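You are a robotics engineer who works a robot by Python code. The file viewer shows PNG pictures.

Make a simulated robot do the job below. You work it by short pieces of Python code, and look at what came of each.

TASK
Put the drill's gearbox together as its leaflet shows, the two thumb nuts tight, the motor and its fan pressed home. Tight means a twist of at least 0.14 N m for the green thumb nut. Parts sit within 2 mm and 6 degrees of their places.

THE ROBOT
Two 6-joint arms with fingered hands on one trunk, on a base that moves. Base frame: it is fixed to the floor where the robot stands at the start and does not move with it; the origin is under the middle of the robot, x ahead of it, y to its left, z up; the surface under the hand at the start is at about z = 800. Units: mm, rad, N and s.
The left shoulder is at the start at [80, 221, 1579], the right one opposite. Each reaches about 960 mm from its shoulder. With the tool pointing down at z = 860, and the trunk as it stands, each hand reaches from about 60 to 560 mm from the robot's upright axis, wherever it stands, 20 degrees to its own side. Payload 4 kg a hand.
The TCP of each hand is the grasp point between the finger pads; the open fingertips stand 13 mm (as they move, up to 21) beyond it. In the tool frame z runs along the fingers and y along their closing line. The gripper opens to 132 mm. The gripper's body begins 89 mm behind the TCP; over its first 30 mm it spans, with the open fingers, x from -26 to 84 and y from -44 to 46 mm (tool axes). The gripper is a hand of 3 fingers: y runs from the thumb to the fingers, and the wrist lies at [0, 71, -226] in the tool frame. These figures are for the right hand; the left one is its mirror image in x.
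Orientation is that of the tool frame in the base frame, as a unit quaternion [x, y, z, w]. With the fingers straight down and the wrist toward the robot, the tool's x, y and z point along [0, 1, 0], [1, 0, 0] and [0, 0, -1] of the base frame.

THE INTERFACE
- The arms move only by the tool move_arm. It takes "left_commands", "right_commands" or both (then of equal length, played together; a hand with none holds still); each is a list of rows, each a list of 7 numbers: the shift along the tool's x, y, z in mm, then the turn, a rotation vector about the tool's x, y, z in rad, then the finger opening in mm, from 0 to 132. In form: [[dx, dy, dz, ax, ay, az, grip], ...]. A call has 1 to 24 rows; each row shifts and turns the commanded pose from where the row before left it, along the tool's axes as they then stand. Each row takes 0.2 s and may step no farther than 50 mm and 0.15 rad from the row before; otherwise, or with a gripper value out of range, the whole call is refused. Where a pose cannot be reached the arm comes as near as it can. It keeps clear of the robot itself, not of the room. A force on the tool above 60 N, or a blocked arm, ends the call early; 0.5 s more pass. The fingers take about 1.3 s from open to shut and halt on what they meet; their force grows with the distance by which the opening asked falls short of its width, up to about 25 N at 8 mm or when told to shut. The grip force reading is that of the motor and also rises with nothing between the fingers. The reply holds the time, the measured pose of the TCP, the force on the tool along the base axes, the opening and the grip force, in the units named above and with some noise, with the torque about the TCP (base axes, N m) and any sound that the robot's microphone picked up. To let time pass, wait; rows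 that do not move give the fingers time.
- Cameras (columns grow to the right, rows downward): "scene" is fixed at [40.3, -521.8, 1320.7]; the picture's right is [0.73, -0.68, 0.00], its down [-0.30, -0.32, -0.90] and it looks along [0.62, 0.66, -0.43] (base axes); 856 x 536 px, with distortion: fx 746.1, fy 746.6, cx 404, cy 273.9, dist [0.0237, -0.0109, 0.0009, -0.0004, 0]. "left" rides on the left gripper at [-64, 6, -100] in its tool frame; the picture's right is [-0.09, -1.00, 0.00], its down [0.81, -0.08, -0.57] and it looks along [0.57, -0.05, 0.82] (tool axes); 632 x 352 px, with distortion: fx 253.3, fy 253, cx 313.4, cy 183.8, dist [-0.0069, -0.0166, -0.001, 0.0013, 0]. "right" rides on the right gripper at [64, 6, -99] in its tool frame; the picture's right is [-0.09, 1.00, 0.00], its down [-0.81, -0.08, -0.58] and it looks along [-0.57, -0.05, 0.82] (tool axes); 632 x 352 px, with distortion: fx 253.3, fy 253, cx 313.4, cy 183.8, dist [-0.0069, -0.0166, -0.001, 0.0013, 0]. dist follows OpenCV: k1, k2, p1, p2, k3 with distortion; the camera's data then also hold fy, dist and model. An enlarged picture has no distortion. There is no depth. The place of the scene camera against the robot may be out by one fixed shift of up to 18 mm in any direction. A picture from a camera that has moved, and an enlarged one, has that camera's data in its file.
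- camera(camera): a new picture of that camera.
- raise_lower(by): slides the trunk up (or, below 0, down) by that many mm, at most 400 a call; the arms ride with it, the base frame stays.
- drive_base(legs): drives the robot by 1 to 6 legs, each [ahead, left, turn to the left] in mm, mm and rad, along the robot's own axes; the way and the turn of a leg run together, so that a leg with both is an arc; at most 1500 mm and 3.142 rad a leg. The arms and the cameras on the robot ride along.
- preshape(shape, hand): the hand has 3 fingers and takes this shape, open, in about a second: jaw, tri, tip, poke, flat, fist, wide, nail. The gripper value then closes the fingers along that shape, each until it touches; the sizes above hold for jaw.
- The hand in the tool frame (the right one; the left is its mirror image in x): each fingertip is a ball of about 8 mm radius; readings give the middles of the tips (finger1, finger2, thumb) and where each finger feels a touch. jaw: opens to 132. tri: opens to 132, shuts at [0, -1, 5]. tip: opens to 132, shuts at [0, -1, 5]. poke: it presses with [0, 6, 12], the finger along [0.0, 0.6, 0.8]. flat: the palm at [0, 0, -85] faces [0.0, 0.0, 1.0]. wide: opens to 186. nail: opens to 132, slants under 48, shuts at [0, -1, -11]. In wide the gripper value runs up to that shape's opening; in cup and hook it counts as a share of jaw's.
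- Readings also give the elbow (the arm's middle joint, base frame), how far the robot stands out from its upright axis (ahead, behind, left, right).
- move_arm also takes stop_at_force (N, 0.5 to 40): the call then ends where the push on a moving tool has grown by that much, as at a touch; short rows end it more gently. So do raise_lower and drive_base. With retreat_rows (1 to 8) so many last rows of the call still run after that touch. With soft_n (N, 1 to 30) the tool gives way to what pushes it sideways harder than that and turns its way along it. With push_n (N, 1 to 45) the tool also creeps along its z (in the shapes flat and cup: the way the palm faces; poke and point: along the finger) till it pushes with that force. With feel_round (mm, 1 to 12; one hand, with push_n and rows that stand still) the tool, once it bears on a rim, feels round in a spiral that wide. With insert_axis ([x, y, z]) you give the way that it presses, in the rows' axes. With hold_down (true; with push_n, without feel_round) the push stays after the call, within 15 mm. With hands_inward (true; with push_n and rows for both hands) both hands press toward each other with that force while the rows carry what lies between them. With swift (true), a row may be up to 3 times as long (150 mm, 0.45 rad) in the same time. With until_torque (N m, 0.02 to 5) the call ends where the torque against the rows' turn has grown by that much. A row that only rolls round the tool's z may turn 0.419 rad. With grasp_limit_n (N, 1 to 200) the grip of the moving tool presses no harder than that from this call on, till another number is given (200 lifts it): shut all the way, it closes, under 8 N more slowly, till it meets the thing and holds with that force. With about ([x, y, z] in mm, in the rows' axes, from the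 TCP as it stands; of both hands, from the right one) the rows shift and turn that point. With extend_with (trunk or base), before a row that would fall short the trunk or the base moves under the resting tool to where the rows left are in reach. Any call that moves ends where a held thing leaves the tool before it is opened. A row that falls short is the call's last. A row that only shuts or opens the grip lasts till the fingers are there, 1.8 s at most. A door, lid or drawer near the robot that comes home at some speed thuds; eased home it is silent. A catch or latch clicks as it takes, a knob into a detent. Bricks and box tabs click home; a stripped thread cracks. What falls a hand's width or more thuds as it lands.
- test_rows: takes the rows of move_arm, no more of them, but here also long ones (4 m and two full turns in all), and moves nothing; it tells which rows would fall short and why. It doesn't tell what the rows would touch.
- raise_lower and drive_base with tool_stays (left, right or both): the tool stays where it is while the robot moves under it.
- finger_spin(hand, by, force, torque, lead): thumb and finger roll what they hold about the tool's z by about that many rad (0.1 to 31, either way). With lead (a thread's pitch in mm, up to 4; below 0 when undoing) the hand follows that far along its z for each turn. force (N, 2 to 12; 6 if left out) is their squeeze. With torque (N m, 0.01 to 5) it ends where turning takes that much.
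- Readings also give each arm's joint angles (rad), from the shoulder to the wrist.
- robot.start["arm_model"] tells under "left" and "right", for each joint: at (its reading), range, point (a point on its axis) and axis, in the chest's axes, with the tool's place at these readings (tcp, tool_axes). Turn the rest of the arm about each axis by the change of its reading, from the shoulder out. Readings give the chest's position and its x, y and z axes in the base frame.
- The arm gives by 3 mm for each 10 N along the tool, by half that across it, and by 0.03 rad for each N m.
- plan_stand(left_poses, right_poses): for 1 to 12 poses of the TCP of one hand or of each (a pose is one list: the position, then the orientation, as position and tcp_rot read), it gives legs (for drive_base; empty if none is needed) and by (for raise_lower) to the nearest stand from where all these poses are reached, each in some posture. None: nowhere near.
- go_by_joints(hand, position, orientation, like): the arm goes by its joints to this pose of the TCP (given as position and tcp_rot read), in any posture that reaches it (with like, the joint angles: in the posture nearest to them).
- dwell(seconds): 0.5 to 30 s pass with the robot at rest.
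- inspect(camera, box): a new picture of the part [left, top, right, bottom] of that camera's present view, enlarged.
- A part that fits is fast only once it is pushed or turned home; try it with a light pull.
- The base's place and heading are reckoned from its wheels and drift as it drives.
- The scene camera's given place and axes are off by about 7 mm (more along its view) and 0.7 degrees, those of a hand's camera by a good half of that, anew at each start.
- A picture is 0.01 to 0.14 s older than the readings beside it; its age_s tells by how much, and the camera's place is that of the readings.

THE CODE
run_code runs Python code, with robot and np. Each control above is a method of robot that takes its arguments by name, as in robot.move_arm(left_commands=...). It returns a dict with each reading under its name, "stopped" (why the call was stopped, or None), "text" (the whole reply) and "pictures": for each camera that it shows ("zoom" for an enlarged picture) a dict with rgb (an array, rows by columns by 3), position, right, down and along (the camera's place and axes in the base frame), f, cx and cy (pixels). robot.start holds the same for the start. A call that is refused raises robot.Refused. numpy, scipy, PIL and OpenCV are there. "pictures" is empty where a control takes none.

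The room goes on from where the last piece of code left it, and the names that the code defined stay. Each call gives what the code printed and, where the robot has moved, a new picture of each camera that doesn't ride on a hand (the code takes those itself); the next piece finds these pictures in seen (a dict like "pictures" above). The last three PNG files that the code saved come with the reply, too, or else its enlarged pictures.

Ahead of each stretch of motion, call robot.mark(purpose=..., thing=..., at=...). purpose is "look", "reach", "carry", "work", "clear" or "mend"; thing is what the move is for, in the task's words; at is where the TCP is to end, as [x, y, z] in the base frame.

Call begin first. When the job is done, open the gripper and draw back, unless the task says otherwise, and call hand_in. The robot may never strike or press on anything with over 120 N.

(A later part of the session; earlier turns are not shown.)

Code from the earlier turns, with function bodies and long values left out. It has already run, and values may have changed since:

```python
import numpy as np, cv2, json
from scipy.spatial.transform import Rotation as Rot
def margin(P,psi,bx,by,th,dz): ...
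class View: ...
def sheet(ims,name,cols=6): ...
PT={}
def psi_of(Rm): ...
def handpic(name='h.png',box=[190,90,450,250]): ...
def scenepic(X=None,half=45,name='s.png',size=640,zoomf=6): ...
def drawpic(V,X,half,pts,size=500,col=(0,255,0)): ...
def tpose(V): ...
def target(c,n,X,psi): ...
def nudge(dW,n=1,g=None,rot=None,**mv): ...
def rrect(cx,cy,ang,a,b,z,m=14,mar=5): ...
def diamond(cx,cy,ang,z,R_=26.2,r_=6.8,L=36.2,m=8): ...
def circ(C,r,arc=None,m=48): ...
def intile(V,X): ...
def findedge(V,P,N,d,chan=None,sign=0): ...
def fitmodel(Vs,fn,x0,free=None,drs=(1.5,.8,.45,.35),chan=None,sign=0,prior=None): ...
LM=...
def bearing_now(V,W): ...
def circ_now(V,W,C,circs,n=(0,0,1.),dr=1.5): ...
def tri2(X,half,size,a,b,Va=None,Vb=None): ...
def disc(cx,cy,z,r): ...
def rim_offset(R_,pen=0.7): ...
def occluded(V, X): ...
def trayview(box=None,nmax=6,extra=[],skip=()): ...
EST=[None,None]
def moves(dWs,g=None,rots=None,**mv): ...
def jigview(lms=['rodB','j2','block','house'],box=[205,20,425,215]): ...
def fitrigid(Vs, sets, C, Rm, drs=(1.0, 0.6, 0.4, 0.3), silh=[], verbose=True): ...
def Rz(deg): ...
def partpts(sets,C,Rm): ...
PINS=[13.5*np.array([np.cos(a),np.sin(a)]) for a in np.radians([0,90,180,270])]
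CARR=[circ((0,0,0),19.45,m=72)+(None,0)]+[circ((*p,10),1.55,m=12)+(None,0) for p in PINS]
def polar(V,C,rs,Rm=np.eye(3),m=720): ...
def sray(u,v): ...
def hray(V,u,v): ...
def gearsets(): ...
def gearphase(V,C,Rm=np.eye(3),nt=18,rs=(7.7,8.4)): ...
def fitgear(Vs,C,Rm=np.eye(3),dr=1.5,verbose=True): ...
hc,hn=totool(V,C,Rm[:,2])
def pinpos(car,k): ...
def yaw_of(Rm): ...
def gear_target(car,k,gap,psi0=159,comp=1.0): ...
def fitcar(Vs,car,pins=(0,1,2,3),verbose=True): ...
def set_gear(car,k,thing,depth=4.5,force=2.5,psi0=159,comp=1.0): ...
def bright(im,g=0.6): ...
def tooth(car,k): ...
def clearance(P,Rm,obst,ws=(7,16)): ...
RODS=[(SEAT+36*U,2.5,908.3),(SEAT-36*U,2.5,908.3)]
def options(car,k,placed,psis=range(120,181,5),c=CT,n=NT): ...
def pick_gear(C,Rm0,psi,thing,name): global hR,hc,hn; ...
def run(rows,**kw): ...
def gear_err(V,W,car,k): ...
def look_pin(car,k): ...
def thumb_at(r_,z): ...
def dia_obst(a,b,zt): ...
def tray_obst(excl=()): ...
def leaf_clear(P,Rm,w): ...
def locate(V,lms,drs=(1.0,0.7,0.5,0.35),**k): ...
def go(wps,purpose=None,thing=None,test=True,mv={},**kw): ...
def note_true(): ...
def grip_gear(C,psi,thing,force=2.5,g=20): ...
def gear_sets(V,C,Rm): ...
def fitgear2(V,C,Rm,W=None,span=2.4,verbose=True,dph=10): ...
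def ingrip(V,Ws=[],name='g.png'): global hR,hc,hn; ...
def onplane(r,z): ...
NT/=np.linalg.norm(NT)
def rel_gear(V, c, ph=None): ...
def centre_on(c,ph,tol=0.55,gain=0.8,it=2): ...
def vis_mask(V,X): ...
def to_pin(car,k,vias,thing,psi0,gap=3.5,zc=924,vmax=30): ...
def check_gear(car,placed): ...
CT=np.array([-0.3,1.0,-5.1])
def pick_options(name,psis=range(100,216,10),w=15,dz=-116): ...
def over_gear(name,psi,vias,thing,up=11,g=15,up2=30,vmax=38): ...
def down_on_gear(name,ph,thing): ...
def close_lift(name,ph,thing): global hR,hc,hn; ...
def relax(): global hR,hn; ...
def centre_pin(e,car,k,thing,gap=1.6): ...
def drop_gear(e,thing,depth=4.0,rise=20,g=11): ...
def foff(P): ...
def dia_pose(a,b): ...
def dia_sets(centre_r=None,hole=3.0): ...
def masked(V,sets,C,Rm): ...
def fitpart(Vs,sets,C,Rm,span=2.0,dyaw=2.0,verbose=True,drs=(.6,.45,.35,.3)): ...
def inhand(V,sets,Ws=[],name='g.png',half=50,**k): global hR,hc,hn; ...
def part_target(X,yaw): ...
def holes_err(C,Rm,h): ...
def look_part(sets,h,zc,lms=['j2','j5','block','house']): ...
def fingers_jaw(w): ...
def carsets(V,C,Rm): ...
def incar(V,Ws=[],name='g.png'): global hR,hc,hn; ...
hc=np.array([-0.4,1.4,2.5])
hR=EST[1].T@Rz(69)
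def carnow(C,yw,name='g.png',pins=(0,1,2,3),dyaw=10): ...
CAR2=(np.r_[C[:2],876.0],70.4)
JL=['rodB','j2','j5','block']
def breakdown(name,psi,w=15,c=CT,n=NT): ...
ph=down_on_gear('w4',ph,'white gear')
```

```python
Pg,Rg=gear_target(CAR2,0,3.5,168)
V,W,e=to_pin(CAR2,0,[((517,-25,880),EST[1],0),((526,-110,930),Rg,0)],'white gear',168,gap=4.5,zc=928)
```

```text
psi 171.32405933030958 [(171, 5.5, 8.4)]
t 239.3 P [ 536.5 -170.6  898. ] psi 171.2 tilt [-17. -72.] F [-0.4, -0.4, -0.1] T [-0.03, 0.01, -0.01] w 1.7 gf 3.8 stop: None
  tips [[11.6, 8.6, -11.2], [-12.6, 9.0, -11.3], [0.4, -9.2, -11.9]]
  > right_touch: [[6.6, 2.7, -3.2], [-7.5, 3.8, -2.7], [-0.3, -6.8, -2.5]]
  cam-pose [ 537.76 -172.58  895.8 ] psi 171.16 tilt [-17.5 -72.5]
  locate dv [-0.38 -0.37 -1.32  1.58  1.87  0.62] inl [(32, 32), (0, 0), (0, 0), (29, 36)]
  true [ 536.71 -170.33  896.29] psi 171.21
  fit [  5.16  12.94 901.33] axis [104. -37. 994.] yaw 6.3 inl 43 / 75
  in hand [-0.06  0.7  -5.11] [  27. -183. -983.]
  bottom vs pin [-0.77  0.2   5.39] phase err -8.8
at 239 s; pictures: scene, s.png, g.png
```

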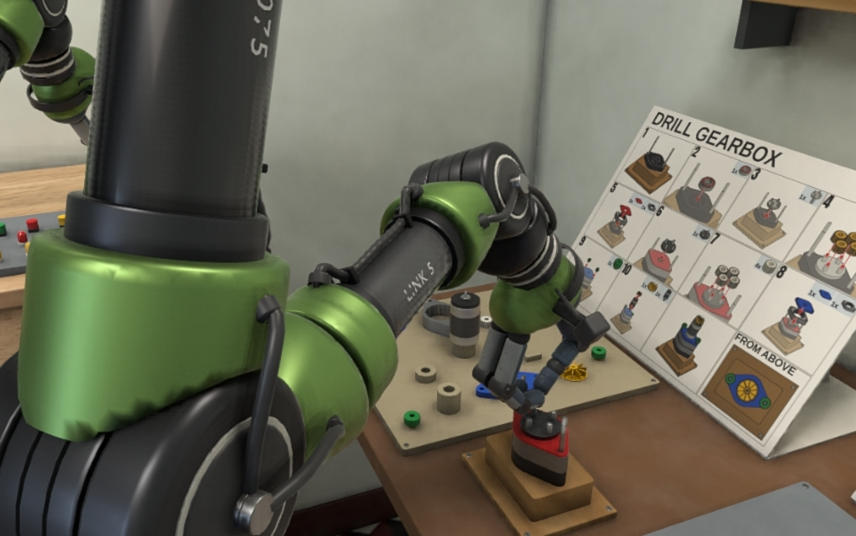

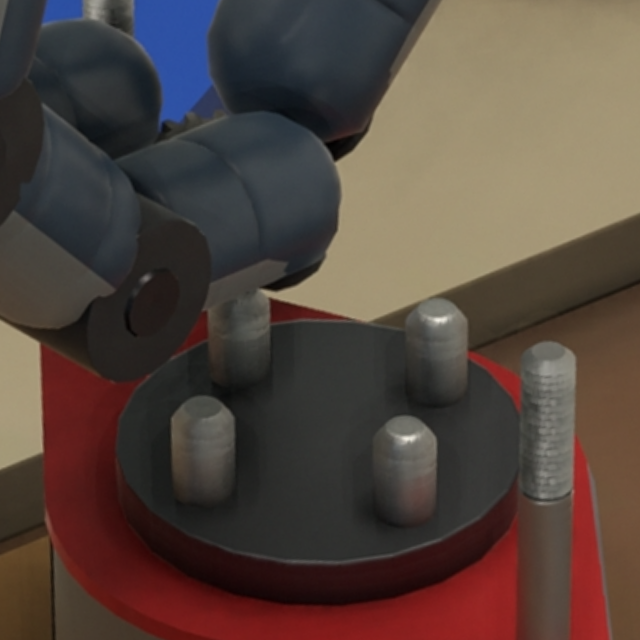

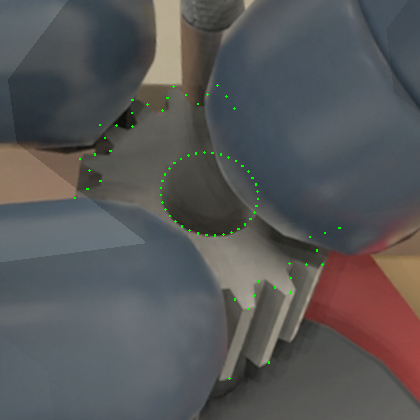

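```python
def level_gear(V,e,car,k,thing,gap=2.0,gain=0.8):
    Pt,Rt=EST; n=Rt@hn; B=Pt+Rt@(hc-10*hn); ax=np.cross(n,[0,0,1.])*gain; Rr=Rot.from_rotvec(ax).as_matrix()
    P1=B+np.array([-e[0]*0.9,-e[1]*0.9,-(e[2]-gap)])+Rr@(Pt-B); d=P1-Pt
    robot.mark(purpose='carry',thing=thing,at=[float(x) for x in P1])
    moves([d*[.4,.4,.2],d*[.4,.4,.4],d*[.2,.2,.4]],rots=[ax*.4,ax*.4,ax*.2]); V=jigview(JL); return V,gear_err(V,None,car,k)
V,e=level_gear(V,e,CAR2,0,'white gear',gap=2.8); W=scenepic(CAR2[0]+[0,0,14],30)
```

```text
t 240.4 P [ 537.2 -171.   894.9] psi 171.3 tilt [ -46. -155.] F [-0.2, -1.0, 0.3] T [-0.01, 0.01, -0.02] w 1.7 gf 3.8 stop: None
  tips [[11.6, 8.6, -11.2], [-12.6, 9.0, -11.3], [0.4, -9.2, -11.9]]
  > right_touch: [[8.1, 3.5, -2.6], [-7.4, 4.8, -3.1], [-0.1, -6.6, -2.3]]
  cam-pose [ 537.98 -171.76  895.62] psi 171.28 tilt [ -44.7 -156.2]
  locate dv [ 0.76  0.7  -2.53  1.26  0.56  0.68] inl [(32, 32), (0, 0), (0, 0), (23, 31)]
  true [ 536.96 -170.71  895.13] psi 171.42
  fit [  5.05  12.95 899.56] axis [ 69.  -8. 998.] yaw 6.9 inl 55 / 77
  in hand [-0.33  0.75 -4.62] [  18. -229. -973.]
  bottom vs pin [-0.53 -0.08  3.58] phase err -8.2
at 240 s; pictures: scene, g.png, s.png
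```

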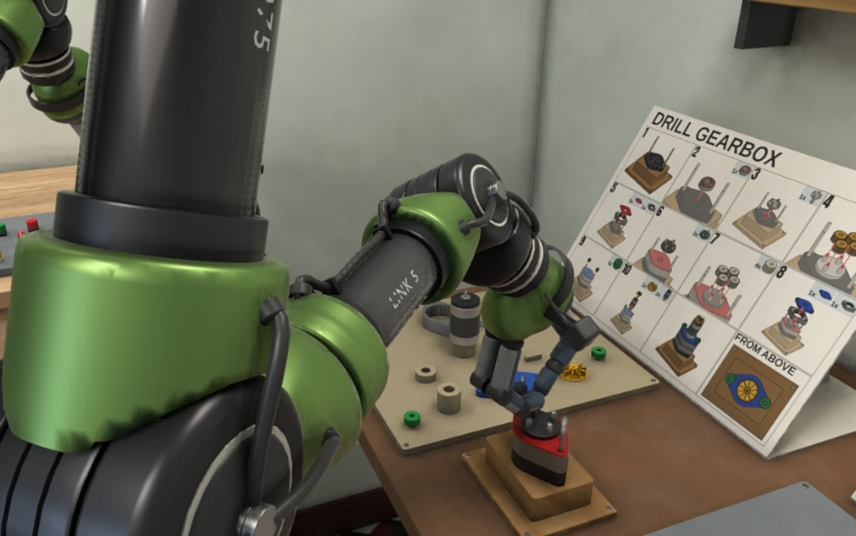

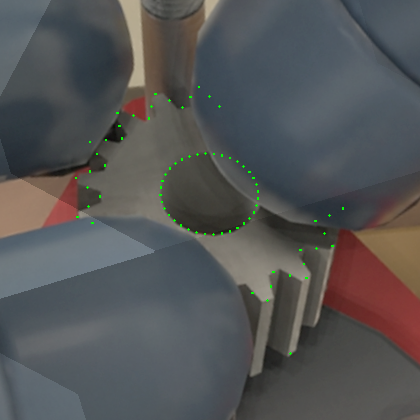

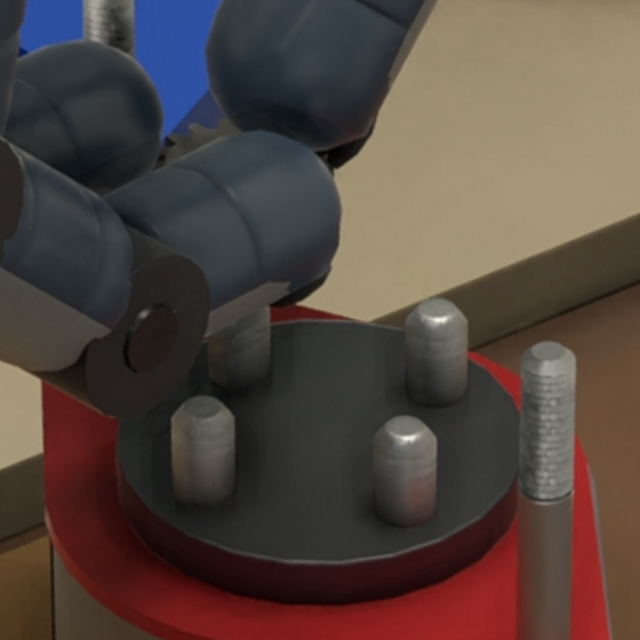

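```python
drop_gear(np.array([-0.75,-0.05,3.6]),'white gear',depth=4.0); PLACED=[0]
V,W=check_gear(CAR2,PLACED)
```

```text
t 242.0 P [ 537.8 -171.1  886.8] psi 171.4 tilt [ -47. -157.] F [-0.1, -0.4, 0.4] T [-0.03, -0.02, -0.02] w 1.0 gf 4.5 stop: None
  tips [[11.6, 8.6, -11.2], [-12.6, 9.0, -11.3], [0.3, -9.8, -12.1]]
  > right_touch: [[6.9, 3.5, -3.1], [-6.6, 3.3, -3.7], [0.3, -6.8, -1.8]]
  cam-pose [ 538.71 -172.24  884.98] psi 171.40 tilt [ -45.8 -157.8]
t 243.7 P [ 537.  -172.3  904.5] psi 171.4 tilt [ -47. -157.] F [-0.2, -0.1, -0.1] T [0.01, 0.01, 0.02] w 11.1 gf 0.1 stop: None
  tips [[11.2, 13.1, -11.5], [-12.7, 14.2, -10.6], [-0.3, -14.5, -11.5]]
  cam-pose [ 539.17 -173.39  905.42] psi 171.33 tilt [ -47.  -157.5]
  locate dv [ 0.14 -0.78 -1.12  2.56  1.19 -0.01] inl [(32, 32), (0, 0), (0, 0), (25, 34)]
  true [ 536.94 -171.84  905.69] psi 171.36
  gear 0 hand [ 1.37 -0.24] r 3.28 e 0.02;  gear 0 scene [ 0.74 -0.13] r 2.48 e 0.09;
at 244 s; pictures: scene, h.png, s.png
```

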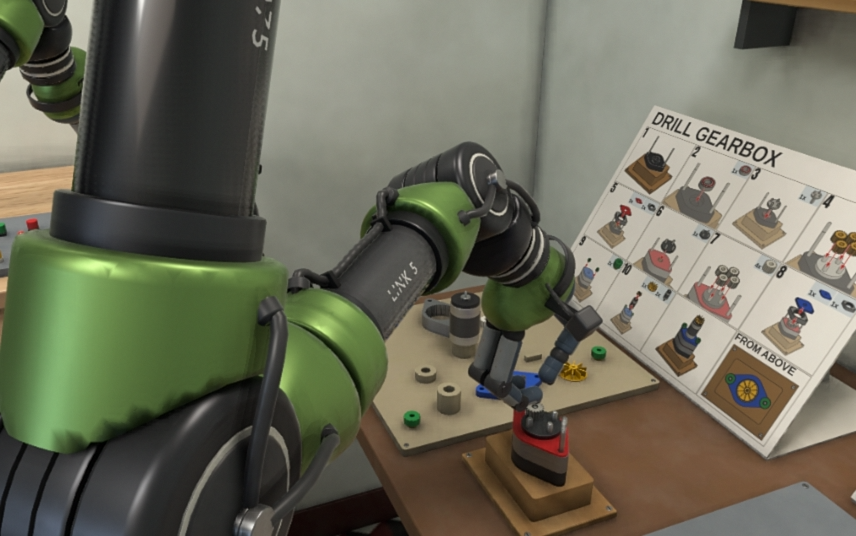

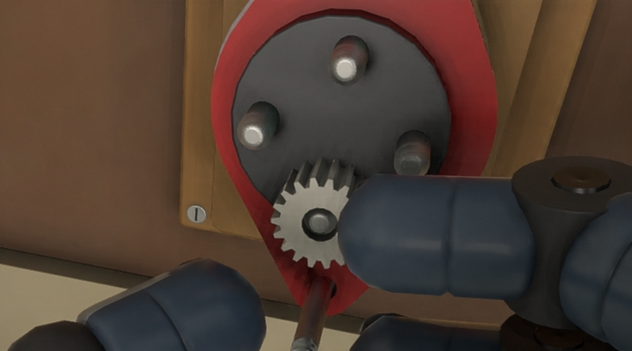

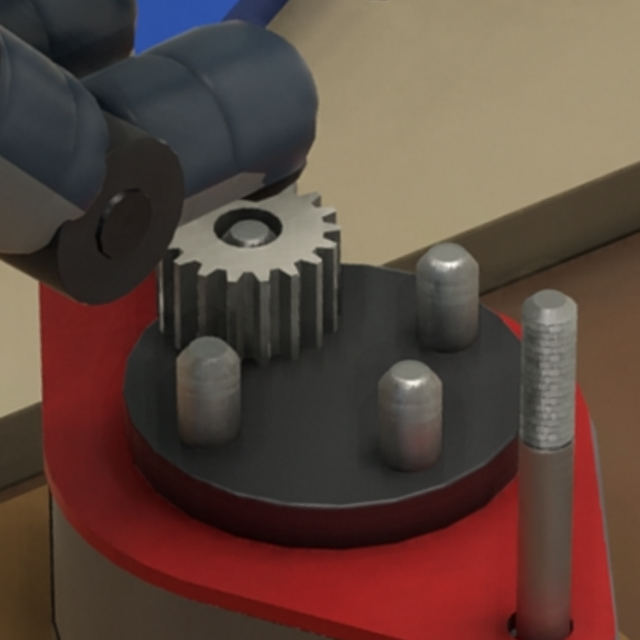

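```python
def refit(V,W,car,free):
    sets=[CARR[0]]+[CARR[1+k] for k in free]
    C,Rm=fitpart([V],sets,car[0],Rz(car[1]),span=1.5,dyaw=5,verbose=False)
    C,Rm=fitrigid([V,W],masked(V,sets,C,Rm),C,Rm,silh=[(X_,PINS[k],2.9,2,7) for k in free for X_ in (V,W)],drs=(1.0,.7,.45,.35))
    sheet([bright(drawpic(X_,C,30,partpts(CARR,C,Rm),600)) for X_ in [V,W]],'g.png')
    return (np.r_[C[:2],876.0],yaw_of(Rm))
CAR2=refit(V,W,CAR2,(1,2,3))
```

```text
fit [  1.32   0.03 876.24] axis [   1.   -9. 1000.] yaw 68.3 inl 177 / 334
at 244 s; pictures: g.png
```

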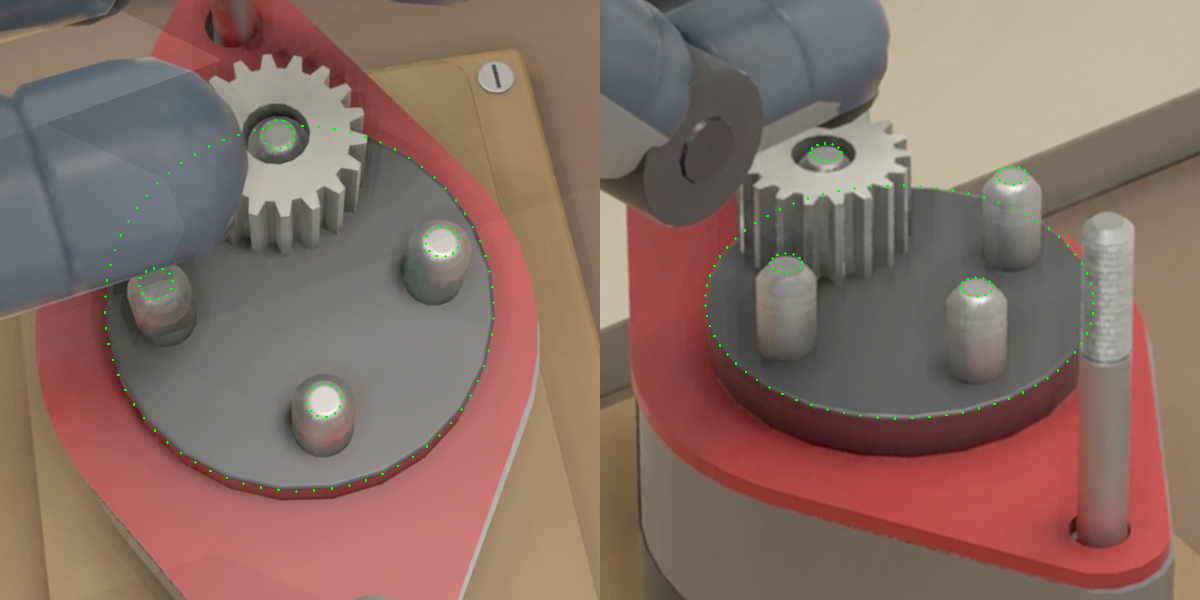

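```python
print(LM.keys())
for k in ('j1','j4'):
    if k not in LM: LM[k]=circ(PT[k],np.linalg.norm(LM['j2'][0][0]-PT['j2']),m=24)+tuple(LM['j2'][2:])
JL=['rodB','j2','j5','j1','j4','block']
def jigview(lms=JL,box=[195,0,440,245]):
    V=View('right').grab(box); locate(V,lms); EST[:]=tpose(V); print('  true',EST[0],'psi %.2f'%psi_of(EST[1])); return V
_,Rg=target(CT,NT,PT['w3'],158)
V,ph=over_gear('w3',158,[((540,-172,930),Rot.from_rotvec(0.5*Rot.from_matrix(Rg@EST[1].T).as_rotvec()).as_matrix()@EST[1],13),((590,-125,925),Rg,15),((655,-45,875),Rg,15)],'white gear',vmax=32,up2=22)
```

```text
dict_keys(['rodB', 'j2', 'j5', 'block', 'house'])
t 246.4 P [661.9 -26.7 825. ] psi 158.3 tilt [-16. -47.] F [0.0, 0.1, 0.8] T [-0.01, 0.0, 0.02] w 14.4 gf 0.1 stop: None
  tips [[12.0, 14.9, -11.4], [-11.8, 15.2, -11.6], [-0.7, -16.3, -11.9]]
  cam-pose [661.32 -26.35 826.34] psi 158.26 tilt [-17.  -50.8]
  lm ['blC', 'blB', 'blA', 'fan', 'nut1', 'r2B']
  locate dv [ 0.74  0.05 -0.1  -1.17  0.01  0.82] inl [(30, 32), (24, 32), (18, 32), (32, 32), (29, 32), (0, 0)]
  true [662.58 -26.52 825.69] psi 158.26
  fit [131.38 156.31 818.9 ] axis [   1.   -3. 1000.] yaw 6.1 inl 110 / 113
  moved by [ 0.08  0.01 -0.15] in tool [0.44 0.94 6.75]
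at 246 s; pictures: scene, h.png
```

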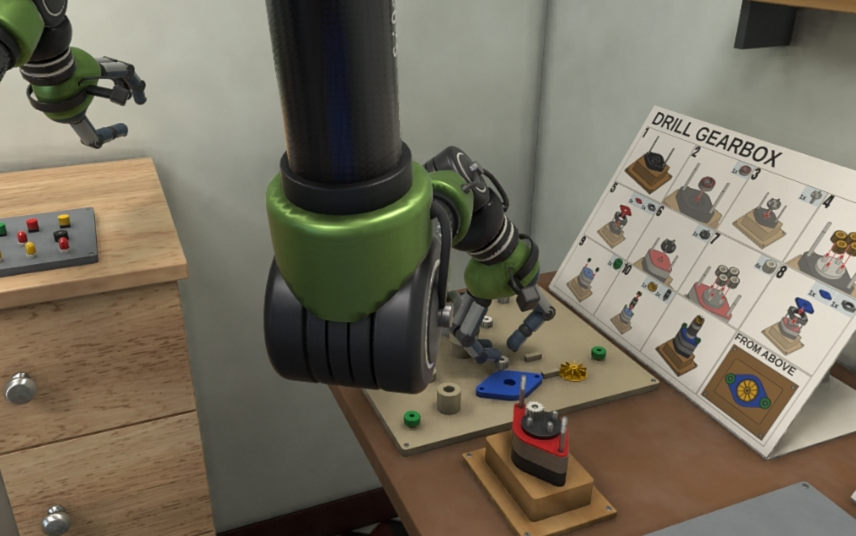

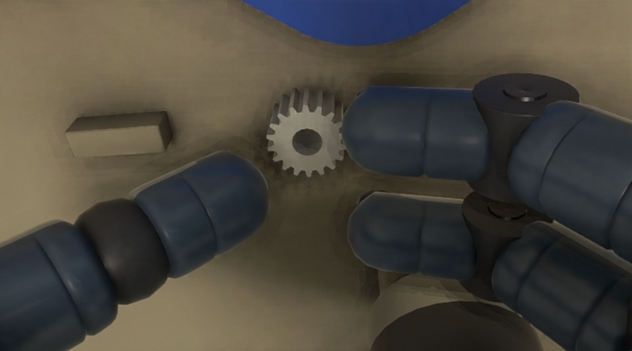

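```python
CT=np.array([-0.2,1.0,-4.85])
ph=down_on_gear('w3',ph,'white gear'); handpic()
```

```text
t 247.6 P [661.5 -27.4 813.8] psi 158.1 tilt [-19. -51.] F [0.3, -0.1, -0.1] T [0.02, -0.02, 0.02] w 14.4 gf 0.0 stop: None
  tips [[12.0, 14.9, -11.4], [-11.8, 15.2, -11.6], [-0.7, -16.3, -11.9]]
  cam-pose [663.02 -28.44 813.48] psi 158.20 tilt [-17.7 -50.2]
  gear in tool [-0.49  1.41 -5.12] tilt [-4. -1.] true [663.19 -27.78 814.02]
at 248 s; pictures: scene, h.png
```

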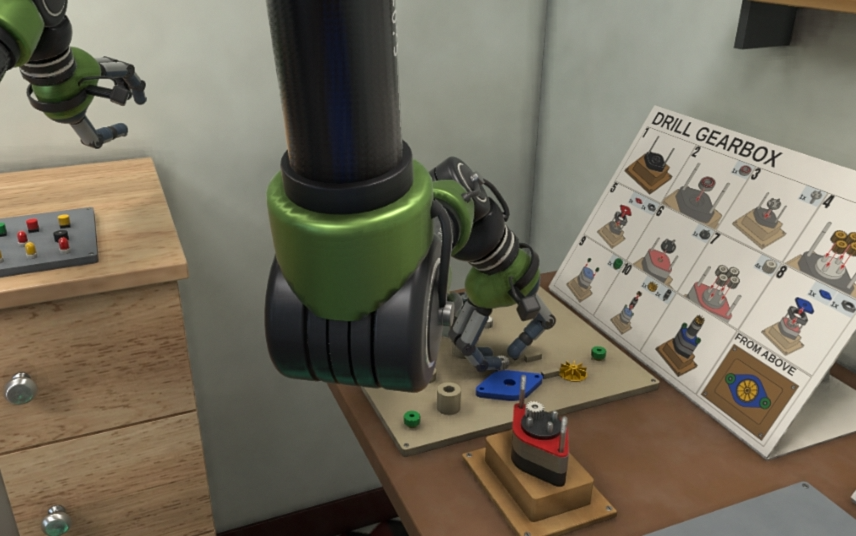

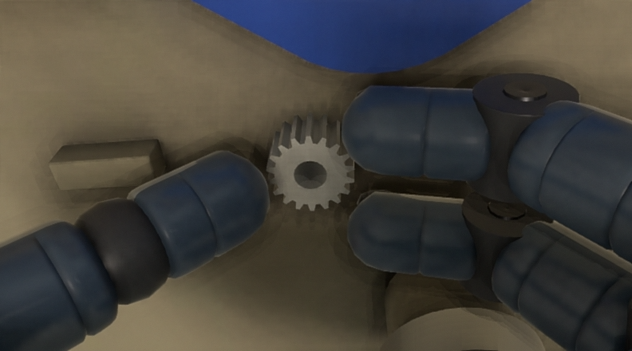

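```python
V=close_lift('w3',ph,'white gear'); relax()
for k,p0 in ((1,158),(3,160)):
    Pg,Rg=gear_target(CAR2,k,3.5,p0); print(k,Pg,psi_of(Rg),options(CAR2,k,PLACED,[round(psi_of(Rg))],hc,hn))
```

```text
t 248.8 P [661.6 -27.4 814.3] psi 158.3 tilt [-15. -49.] F [0.0, 0.0, 1.6] T [0.04, 0.03, -0.02] w 2.1 gf 3.6 stop: None
  tips [[11.8, 8.0, -10.5], [-11.7, 9.1, -10.8], [0.1, -10.3, -12.1]]
  > right_mean force: [0.02, 0.09, 1.27]
  > right_touch: [[6.8, 2.2, -3.8], [-7.0, 3.6, -2.8], [1.3, -6.6, -3.4]]
  cam-pose [663.16 -28.37 813.99] psi 158.20 tilt [-18.  -50.7]
t 250.1 P [662.3 -26.8 826.9] psi 158.3 tilt [-17. -50.] F [0.4, 0.3, -0.2] T [0.02, 0.01, -0.03] w 0.9 gf 3.9 stop: None
  tips [[12.5, 9.1, -11.0], [-12.7, 9.2, -9.8], [0.1, -10.3, -12.1]]
  > right_touch: [[6.2, 3.1, -3.1], [-7.0, 4.3, -3.0], [-0.3, -7.1, -2.2]]
  cam-pose [663.94 -28.72 827.27] psi 158.22 tilt [-17.6 -49.6]
  fit [132.64 155.44 831.34] axis [ 58.   0. 998.] yaw 4.1 inl 50 / 81
  in hand [-0.79  0.95 -4.13] [ -24. -106. -994.]
1 [ 520.15 -179.21  895.46] 157.1520939196538 [(157, 6.75, 22.6)]
3 [ 545.23 -189.2   895.46] 157.15209391965382 [(157, 5.75, 13.6)]
at 250 s; pictures: scene, g.png
```

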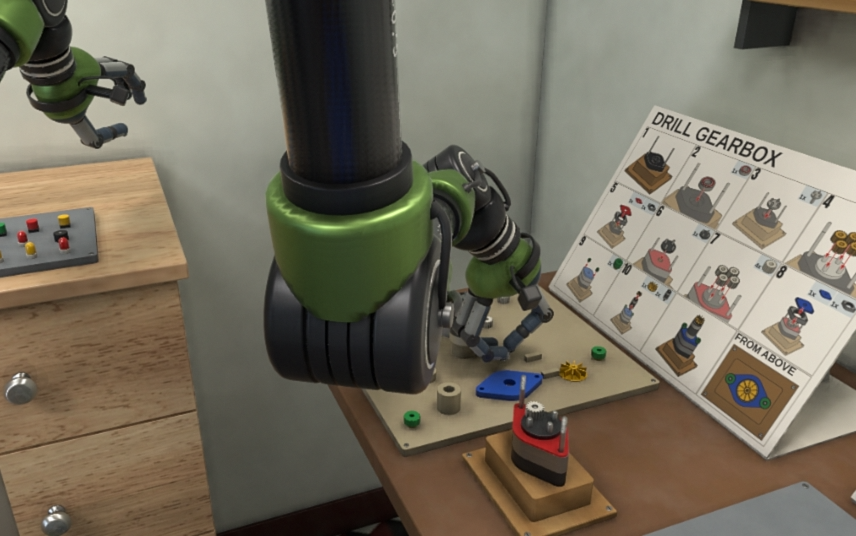

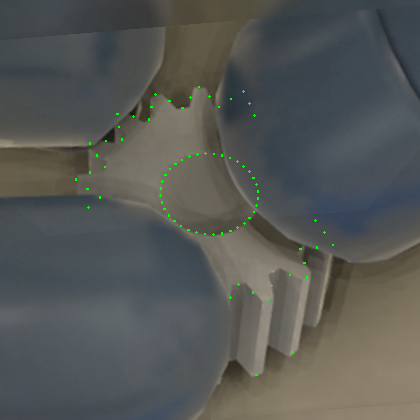

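```python
def set_hn(n2):
    global hn,hR
    n2=np.array(n2,float); n2/=np.linalg.norm(n2); ax=np.cross(hn,n2); hR=Rot.from_rotvec(ax).as_matrix()@hR; hn=hR[:,2]
set_hn([0.015,-0.14,-1])
Pg,Rg=gear_target(CAR2,1,4.5,158)
V,W,e=to_pin(CAR2,1,[((657,-42,872),EST[1],0),((585,-130,930),Rg,0)],'white gear',158,gap=4.5,zc=927)
```

```text
psi 157.2298715478533 [(157, 6.75, 22.8)]
t 253.1 P [ 519.9 -179.2  897.8] psi 157.0 tilt [ -70. -123.] F [0.8, 0.4, -0.4] T [-0.01, 0.03, 0.02] w 1.5 gf 5.0 stop: None
  tips [[11.8, 8.5, -10.0], [-11.9, 9.9, -9.5], [-0.2, -9.0, -12.8]]
  > right_touch: [[7.2, 4.4, -3.1], [-7.1, 4.1, -2.8], [0.1, -7.5, -2.2]]
  cam-pose [ 520.69 -179.15  896.61] psi 156.96 tilt [ -71.5 -123.7]
  locate dv [-0.63 -0.25 -0.72  0.57  0.86 -0.39] inl [(32, 32), (19, 24), (3, 3), (4, 10), (0, 0), (47, 50)]
  true [ 520.38 -178.37  897.38] psi 156.99
  fit [-11.21   6.91 899.79] axis [-82.  54. 995.] yaw 3.4 inl 53 / 77
  in hand [-1.62  1.53 -2.68] [  -1.  -46. -999.]
  bottom vs pin [0.82 1.34 3.84] phase err 0.4
at 253 s; pictures: scene, s.png, g.png
```

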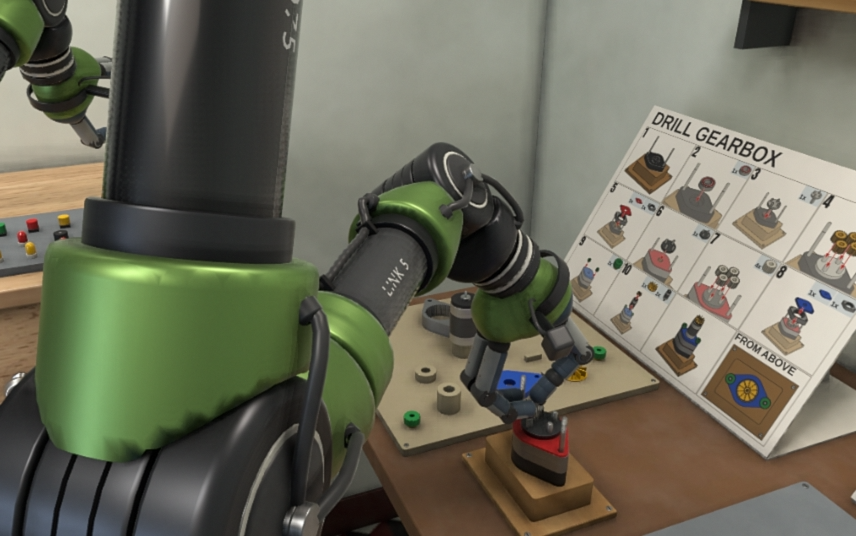

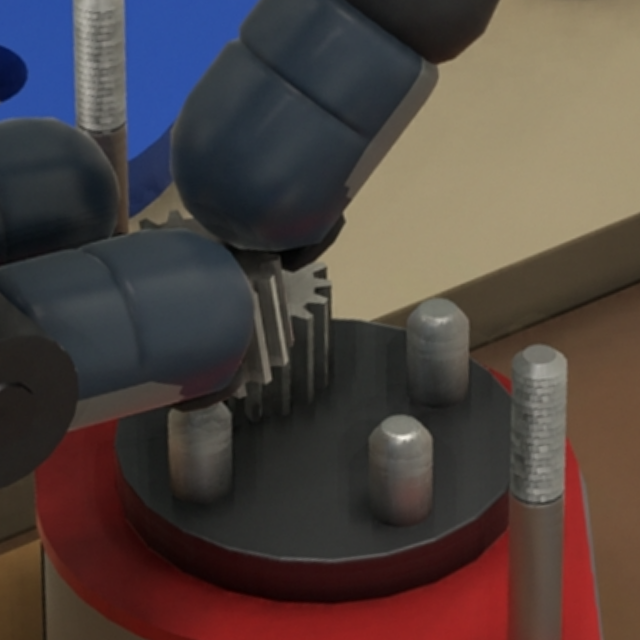

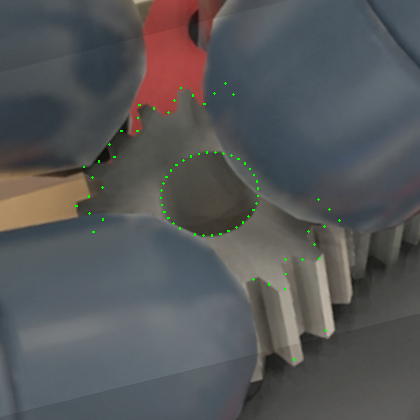

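```python
def gear_err(V,W,car,k,z0=-4.3,wt=0.7):
    global hc
    C,Rm=ingrip(V,[W] if W else []); Pt,Rt=tpose(V); o=V.pose()[0]; dl=Rt.T@(C-o); dl/=dl[2]
    hc=hc+dl*wt*(z0-hc[2]); C=Pt+Rt@hc
    e=C-10*Rm[:,2]-pinpos(car,k); print('  hc',hc,'bottom vs pin',e,'phase err %.1f'%((yaw_of(Rm)-tooth(car,k)+10)%20-10)); return e
e=gear_err(V,None,CAR2,1)
V,e=level_gear(V,e,CAR2,1,'white gear',gap=2.5,gain=0.75); W=scenepic(CAR2[0]+[0,0,14],30)
```

```text
fit [-11.73   6.28 901.06] axis [-91.  95. 991.] yaw 2.6 inl 54 / 76
  in hand [-0.82  1.58 -3.96] [ -35.  -21. -999.]
  hc [-0.67  1.59 -4.2 ] bottom vs pin [0.3  0.19 5.38] phase err -0.3
t 254.1 P [ 520.9 -179.8  894.2] psi 156.7 tilt [  0. -55.] F [0.4, 0.5, 0.2] T [0.01, -0.01, -0.03] w 1.5 gf 5.0 stop: None
  tips [[11.8, 8.5, -10.0], [-11.9, 9.9, -9.5], [-0.2, -9.0, -12.8]]
  > right_touch: [[6.6, 4.1, -3.0], [-7.3, 3.9, -2.9], [-0.6, -7.3, -3.6]]
  cam-pose [ 521.27 -180.34  892.65] psi 156.74 tilt [  1. -57.]
  locate dv [-0.3  -0.32 -1.14  1.06  1.43  0.02] inl [(32, 32), (19, 24), (0, 0), (0, 0), (0, 3), (45, 49)]
  true [ 520.92 -178.8   893.46] psi 156.78
  fit [-10.9    5.58 897.28] axis [ -25.   17. 1000.] yaw 2.3 inl 50 / 75
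  in hand [-0.83  1.55 -3.89] [ -30.  -24. -999.]
  hc [-0.65  1.56 -4.18] bottom vs pin [0.47 0.21 1.56] phase err -0.7
at 254 s; pictures: scene, g.png, s.png
```

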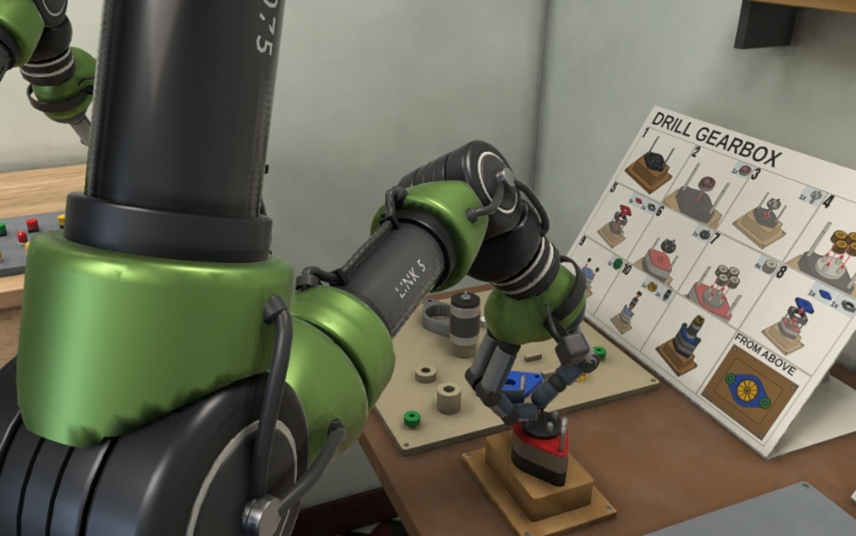

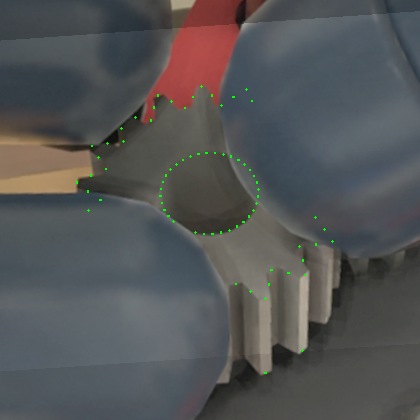

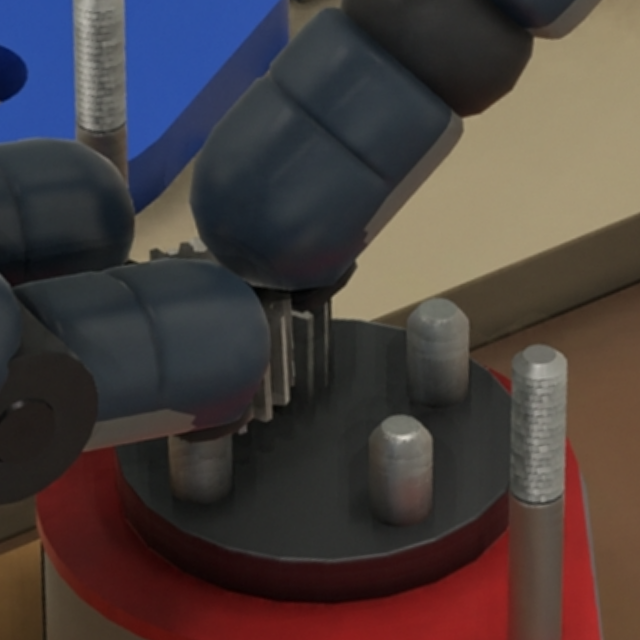

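```python
def drop_gear(e,thing,depth=4.0,rise=20,g=11,drag=(0,0)):
    top=[np.array([-e[0]*.45,-e[1]*.45,-max(e[2]-0.8,0)/2])]*2; rest=min(e[2],0.8)+depth; dg=np.r_[drag,0]
    ds=top+[np.array([0,0,-rest/4])+dg*f for f in (0,0,.5,.5)]
    robot.mark(purpose='carry',thing=thing,at=[float(x) for x in EST[0]+sum(ds)])
    r=moves(ds,stop_at_force=3)
    robot.mark(purpose='clear',thing=thing,at=[float(x) for x in EST[0]+[0,0,rise]])
    r=moves([(0,0,0),(0,0,2),(0,0,7),(0,0,rise-9)],g=g)
drop_gear(e,'white gear',depth=4.4,drag=(-1.1,0)); PLACED=[0,1]
V,W=check_gear(CAR2,PLACED); CAR2=refit(V,W,CAR2,(2,3))
```

```text
t 255.8 P [ 519.9 -180.   887.8] psi 156.7 tilt [ -1. -53.] F [0.5, -0.7, 0.6] T [0.02, -0.01, 0.0] w 1.5 gf 4.8 stop: None
  tips [[11.8, 8.5, -10.0], [-11.9, 9.9, -9.5], [-0.2, -9.0, -12.8]]
  > right_touch: [[7.5, 3.9, -3.0], [-6.6, 3.9, -2.8], [0.4, -7.5, -3.2]]
  cam-pose [ 519.44 -179.24  885.97] psi 156.76 tilt [ -0.2 -53.8]
t 257.8 P [ 519.6 -180.4  907.8] psi 156.7 tilt [ -1. -53.] F [0.5, -0.1, 0.1] T [0.01, 0.01, -0.02] w 11.4 gf 0.0 stop: None
  tips [[11.4, 12.9, -11.3], [-11.7, 14.4, -11.2], [-0.4, -14.3, -11.7]]
  cam-pose [ 521.13 -181.    906.64] psi 156.67 tilt [  0.7 -56.8]
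  locate dv [-0.01  0.53 -2.4   1.42  1.22  0.17] inl [(32, 32), (17, 24), (0, 0), (0, 0), (10, 11), (48, 52)]
  true [ 520.34 -179.34  907.16] psi 156.80
  gear 0 hand [-1.62  0.24] r 2.45 e 0.04;  gear 0 scene [-0.6   0.95] r 3.20 e 0.02;
  gear 1 hand [-0.8   0.86] r 3.27 e 0.02;  gear 1 scene [-0.51  1.01] r 3.24 e 0.02;
  fit [  0.56   0.81 876.13] axis [   1.    2. 1000.] yaw 67.8 inl 153 / 272
at 258 s; pictures: scene, h.png, s.png, g.png
```

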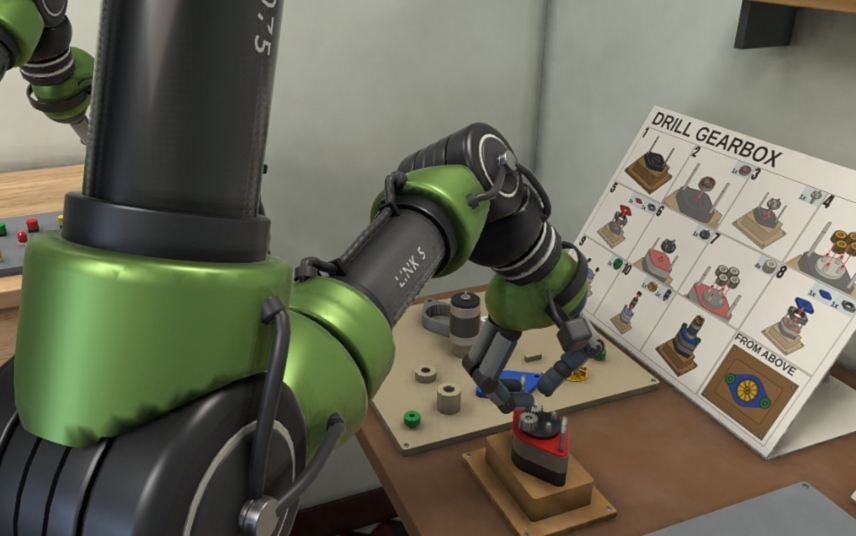

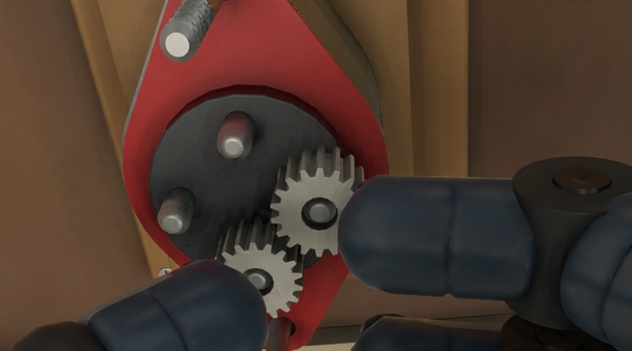

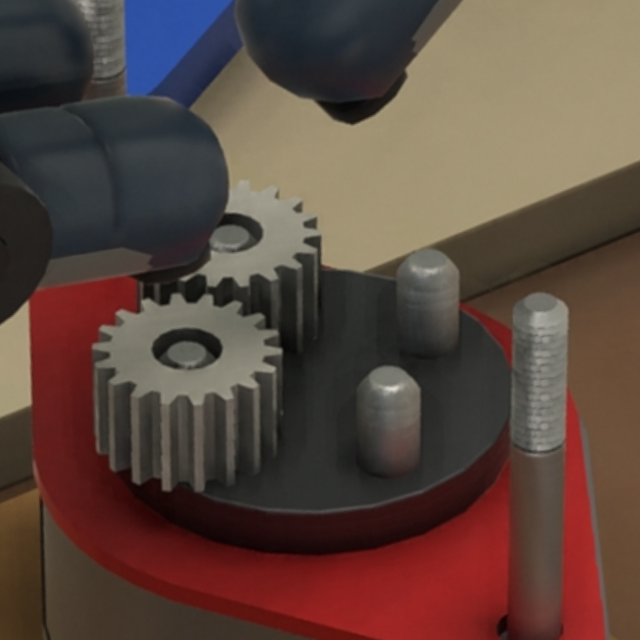

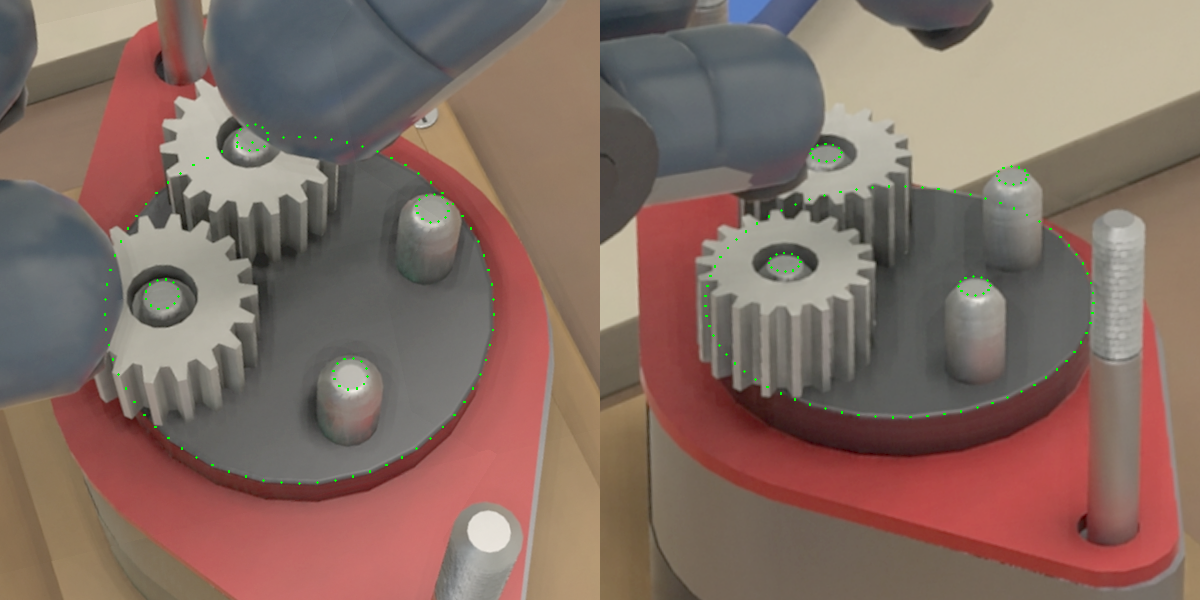

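```python
_,Rg=target(CT,NT,PT['w1'],166)
V,ph=over_gear('w1',166,[((524,-178,932),EST[1],13),((690,-70,928),Rg,15),((785,65,875),Rg,15)],'white gear',vmax=36,up2=22)
```

```text
t 261.8 P [788.6  81.2 827. ] psi 166.2 tilt [-12. -55.] F [0.3, -0.1, -1.5] T [-0.01, 0.04, -0.01] w 14.6 gf 0.0 stop: None
  tips [[11.4, 14.4, -11.0], [-12.0, 15.4, -11.2], [-0.3, -15.7, -11.4]]
  cam-pose [789.54  79.67 826.07] psi 166.01 tilt [-14.7 -56.9]
  lm ['w2']
  locate dv [-1.64 -1.75  0.01 -0.72  0.9   1.85] inl [(32, 32)]
  true [791.11  81.2  825.24] psi 165.95
  fit [263.11 265.77 817.29] axis [  -9.  -23. 1000.] yaw 6.5 inl 114 / 118
  moved by [-0.13  0.6  -1.75] in tool [-2.12 -1.57  8.07]
at 262 s; pictures: scene, h.png
```

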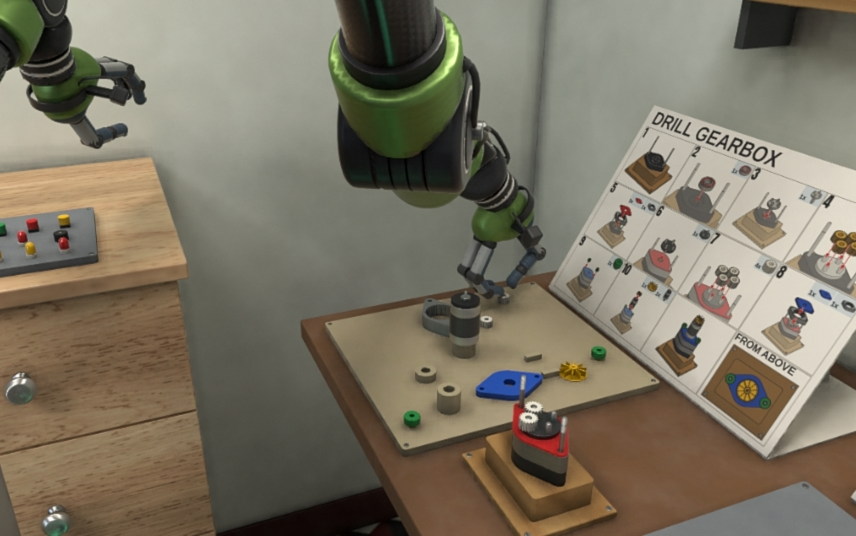

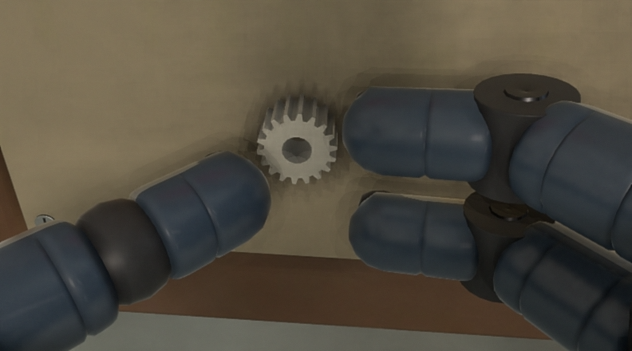

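```python
EST[0]=PT['w1']-EST[1]@np.array([-1.75,-1.55,7.5]); print(EST[0])
ph=down_on_gear('w1',ph,'white gear'); handpic()
```

```text
[791.38  80.95 826.42]
t 262.9 P [791.3  83.3 815.5] psi 166.2 tilt [-12. -55.] F [0.9, -0.7, -0.1] T [-0.02, -0.03, 0.0] w 14.6 gf 0.1 stop: None
  tips [[11.4, 14.4, -11.0], [-12.0, 15.4, -11.2], [-0.3, -15.7, -11.4]]
  cam-pose [792.58  82.66 815.1 ] psi 166.04 tilt [-13.  -57.8]
  gear in tool [ 0.37 -0.29 -3.42] tilt [-5. -8.] true [793.75  82.55 815.6 ]
t 263.6 P [792.7  81.6 813.1] psi 166.2 tilt [-12. -55.] F [-0.3, -0.5, -0.5] T [0.0, 0.03, -0.01] w 14.6 gf 0.1 stop: None
  tips [[11.4, 14.4, -11.0], [-12.0, 15.4, -11.2], [-0.3, -15.7, -11.4]]
  cam-pose [793.8   81.36 812.89] psi 165.95 tilt [-14.6 -57. ]
  gear in tool [-0.47  0.8  -5.07] tilt [ -5. -20.] true [794.7   81.45 814.02]
at 264 s; pictures: scene, h.png
```

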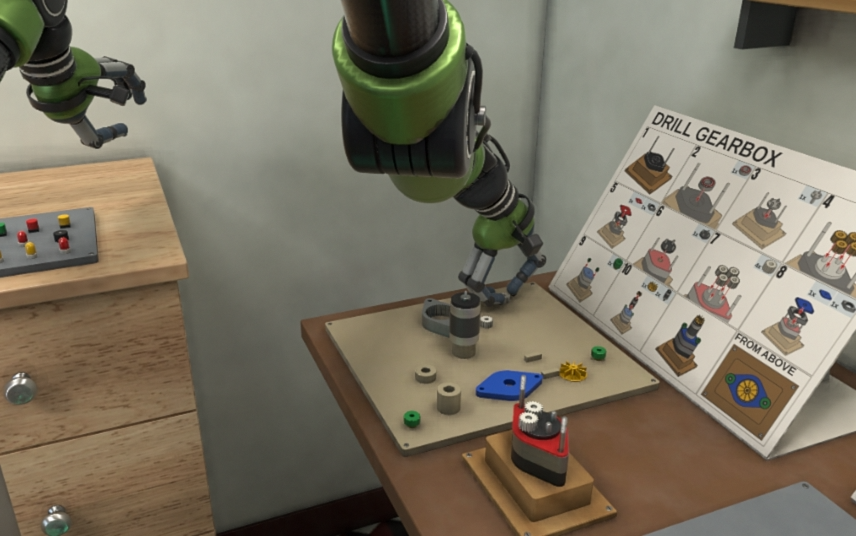

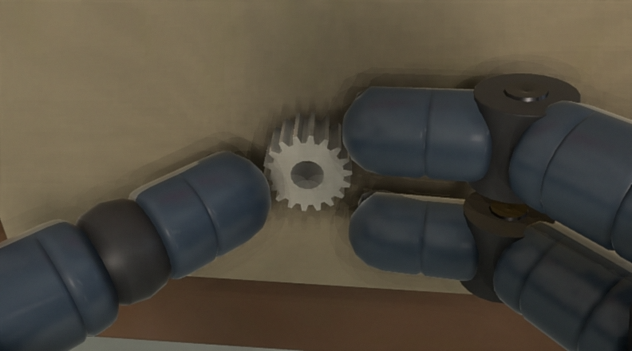

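```python
V=close_lift('w1',ph,'white gear'); relax()
for k,p0 in ((3,160),(2,143)):
    Pg,Rg=gear_target(CAR2,k,3.5,p0); print(k,Pg,psi_of(Rg),options(CAR2,k,PLACED,[round(psi_of(Rg))],hc,hn))
```

```text
t 264.8 P [792.9  81.3 813.6] psi 165.9 tilt [-16. -58.] F [-0.1, 0.6, 1.7] T [0.02, -0.04, -0.05] w 2.8 gf 4.9 stop: None
  tips [[11.9, 9.1, -10.7], [-11.4, 8.8, -9.6], [-0.9, -10.1, -13.2]]
  > right_mean force: [0.02, 0.11, 1.27]
  > right_touch: [[7.2, 3.4, -3.8], [-6.8, 2.9, -3.2], [-1.4, -6.7, -4.8]]
  cam-pose [793.93  80.99 813.44] psi 165.94 tilt [-14.3 -58.2]
t 266.3 P [794.1  81.  827.2] psi 166.1 tilt [-12. -53.] F [0.2, 0.2, 0.4] T [0.0, 0.0, -0.01] w 2.2 gf 4.9 stop: None
  tips [[11.9, 9.1, -10.7], [-12.1, 7.0, -10.7], [0.2, -9.3, -11.9]]
  > right_touch: [[6.8, 3.0, -4.0], [-6.5, 3.4, -3.0], [-0.8, -6.8, -2.3]]
  cam-pose [794.04  79.58 826.08] psi 165.99 tilt [-14.6 -56.8]
  fit [263.04 262.98 831.37] axis [122. -44. 992.] yaw 9.1 inl 51 / 76
  in hand [-0.26  0.27 -5.31] [  14. -187. -982.]
3 [ 544.25 -187.93  894.26] 159.74436009455746 [(160, 3.75, 13.5)]
2 [ 526.53 -195.44  894.26] 149.7443600945574 [(150, 3.75, 8.7)]
at 266 s; pictures: scene, g.png
```

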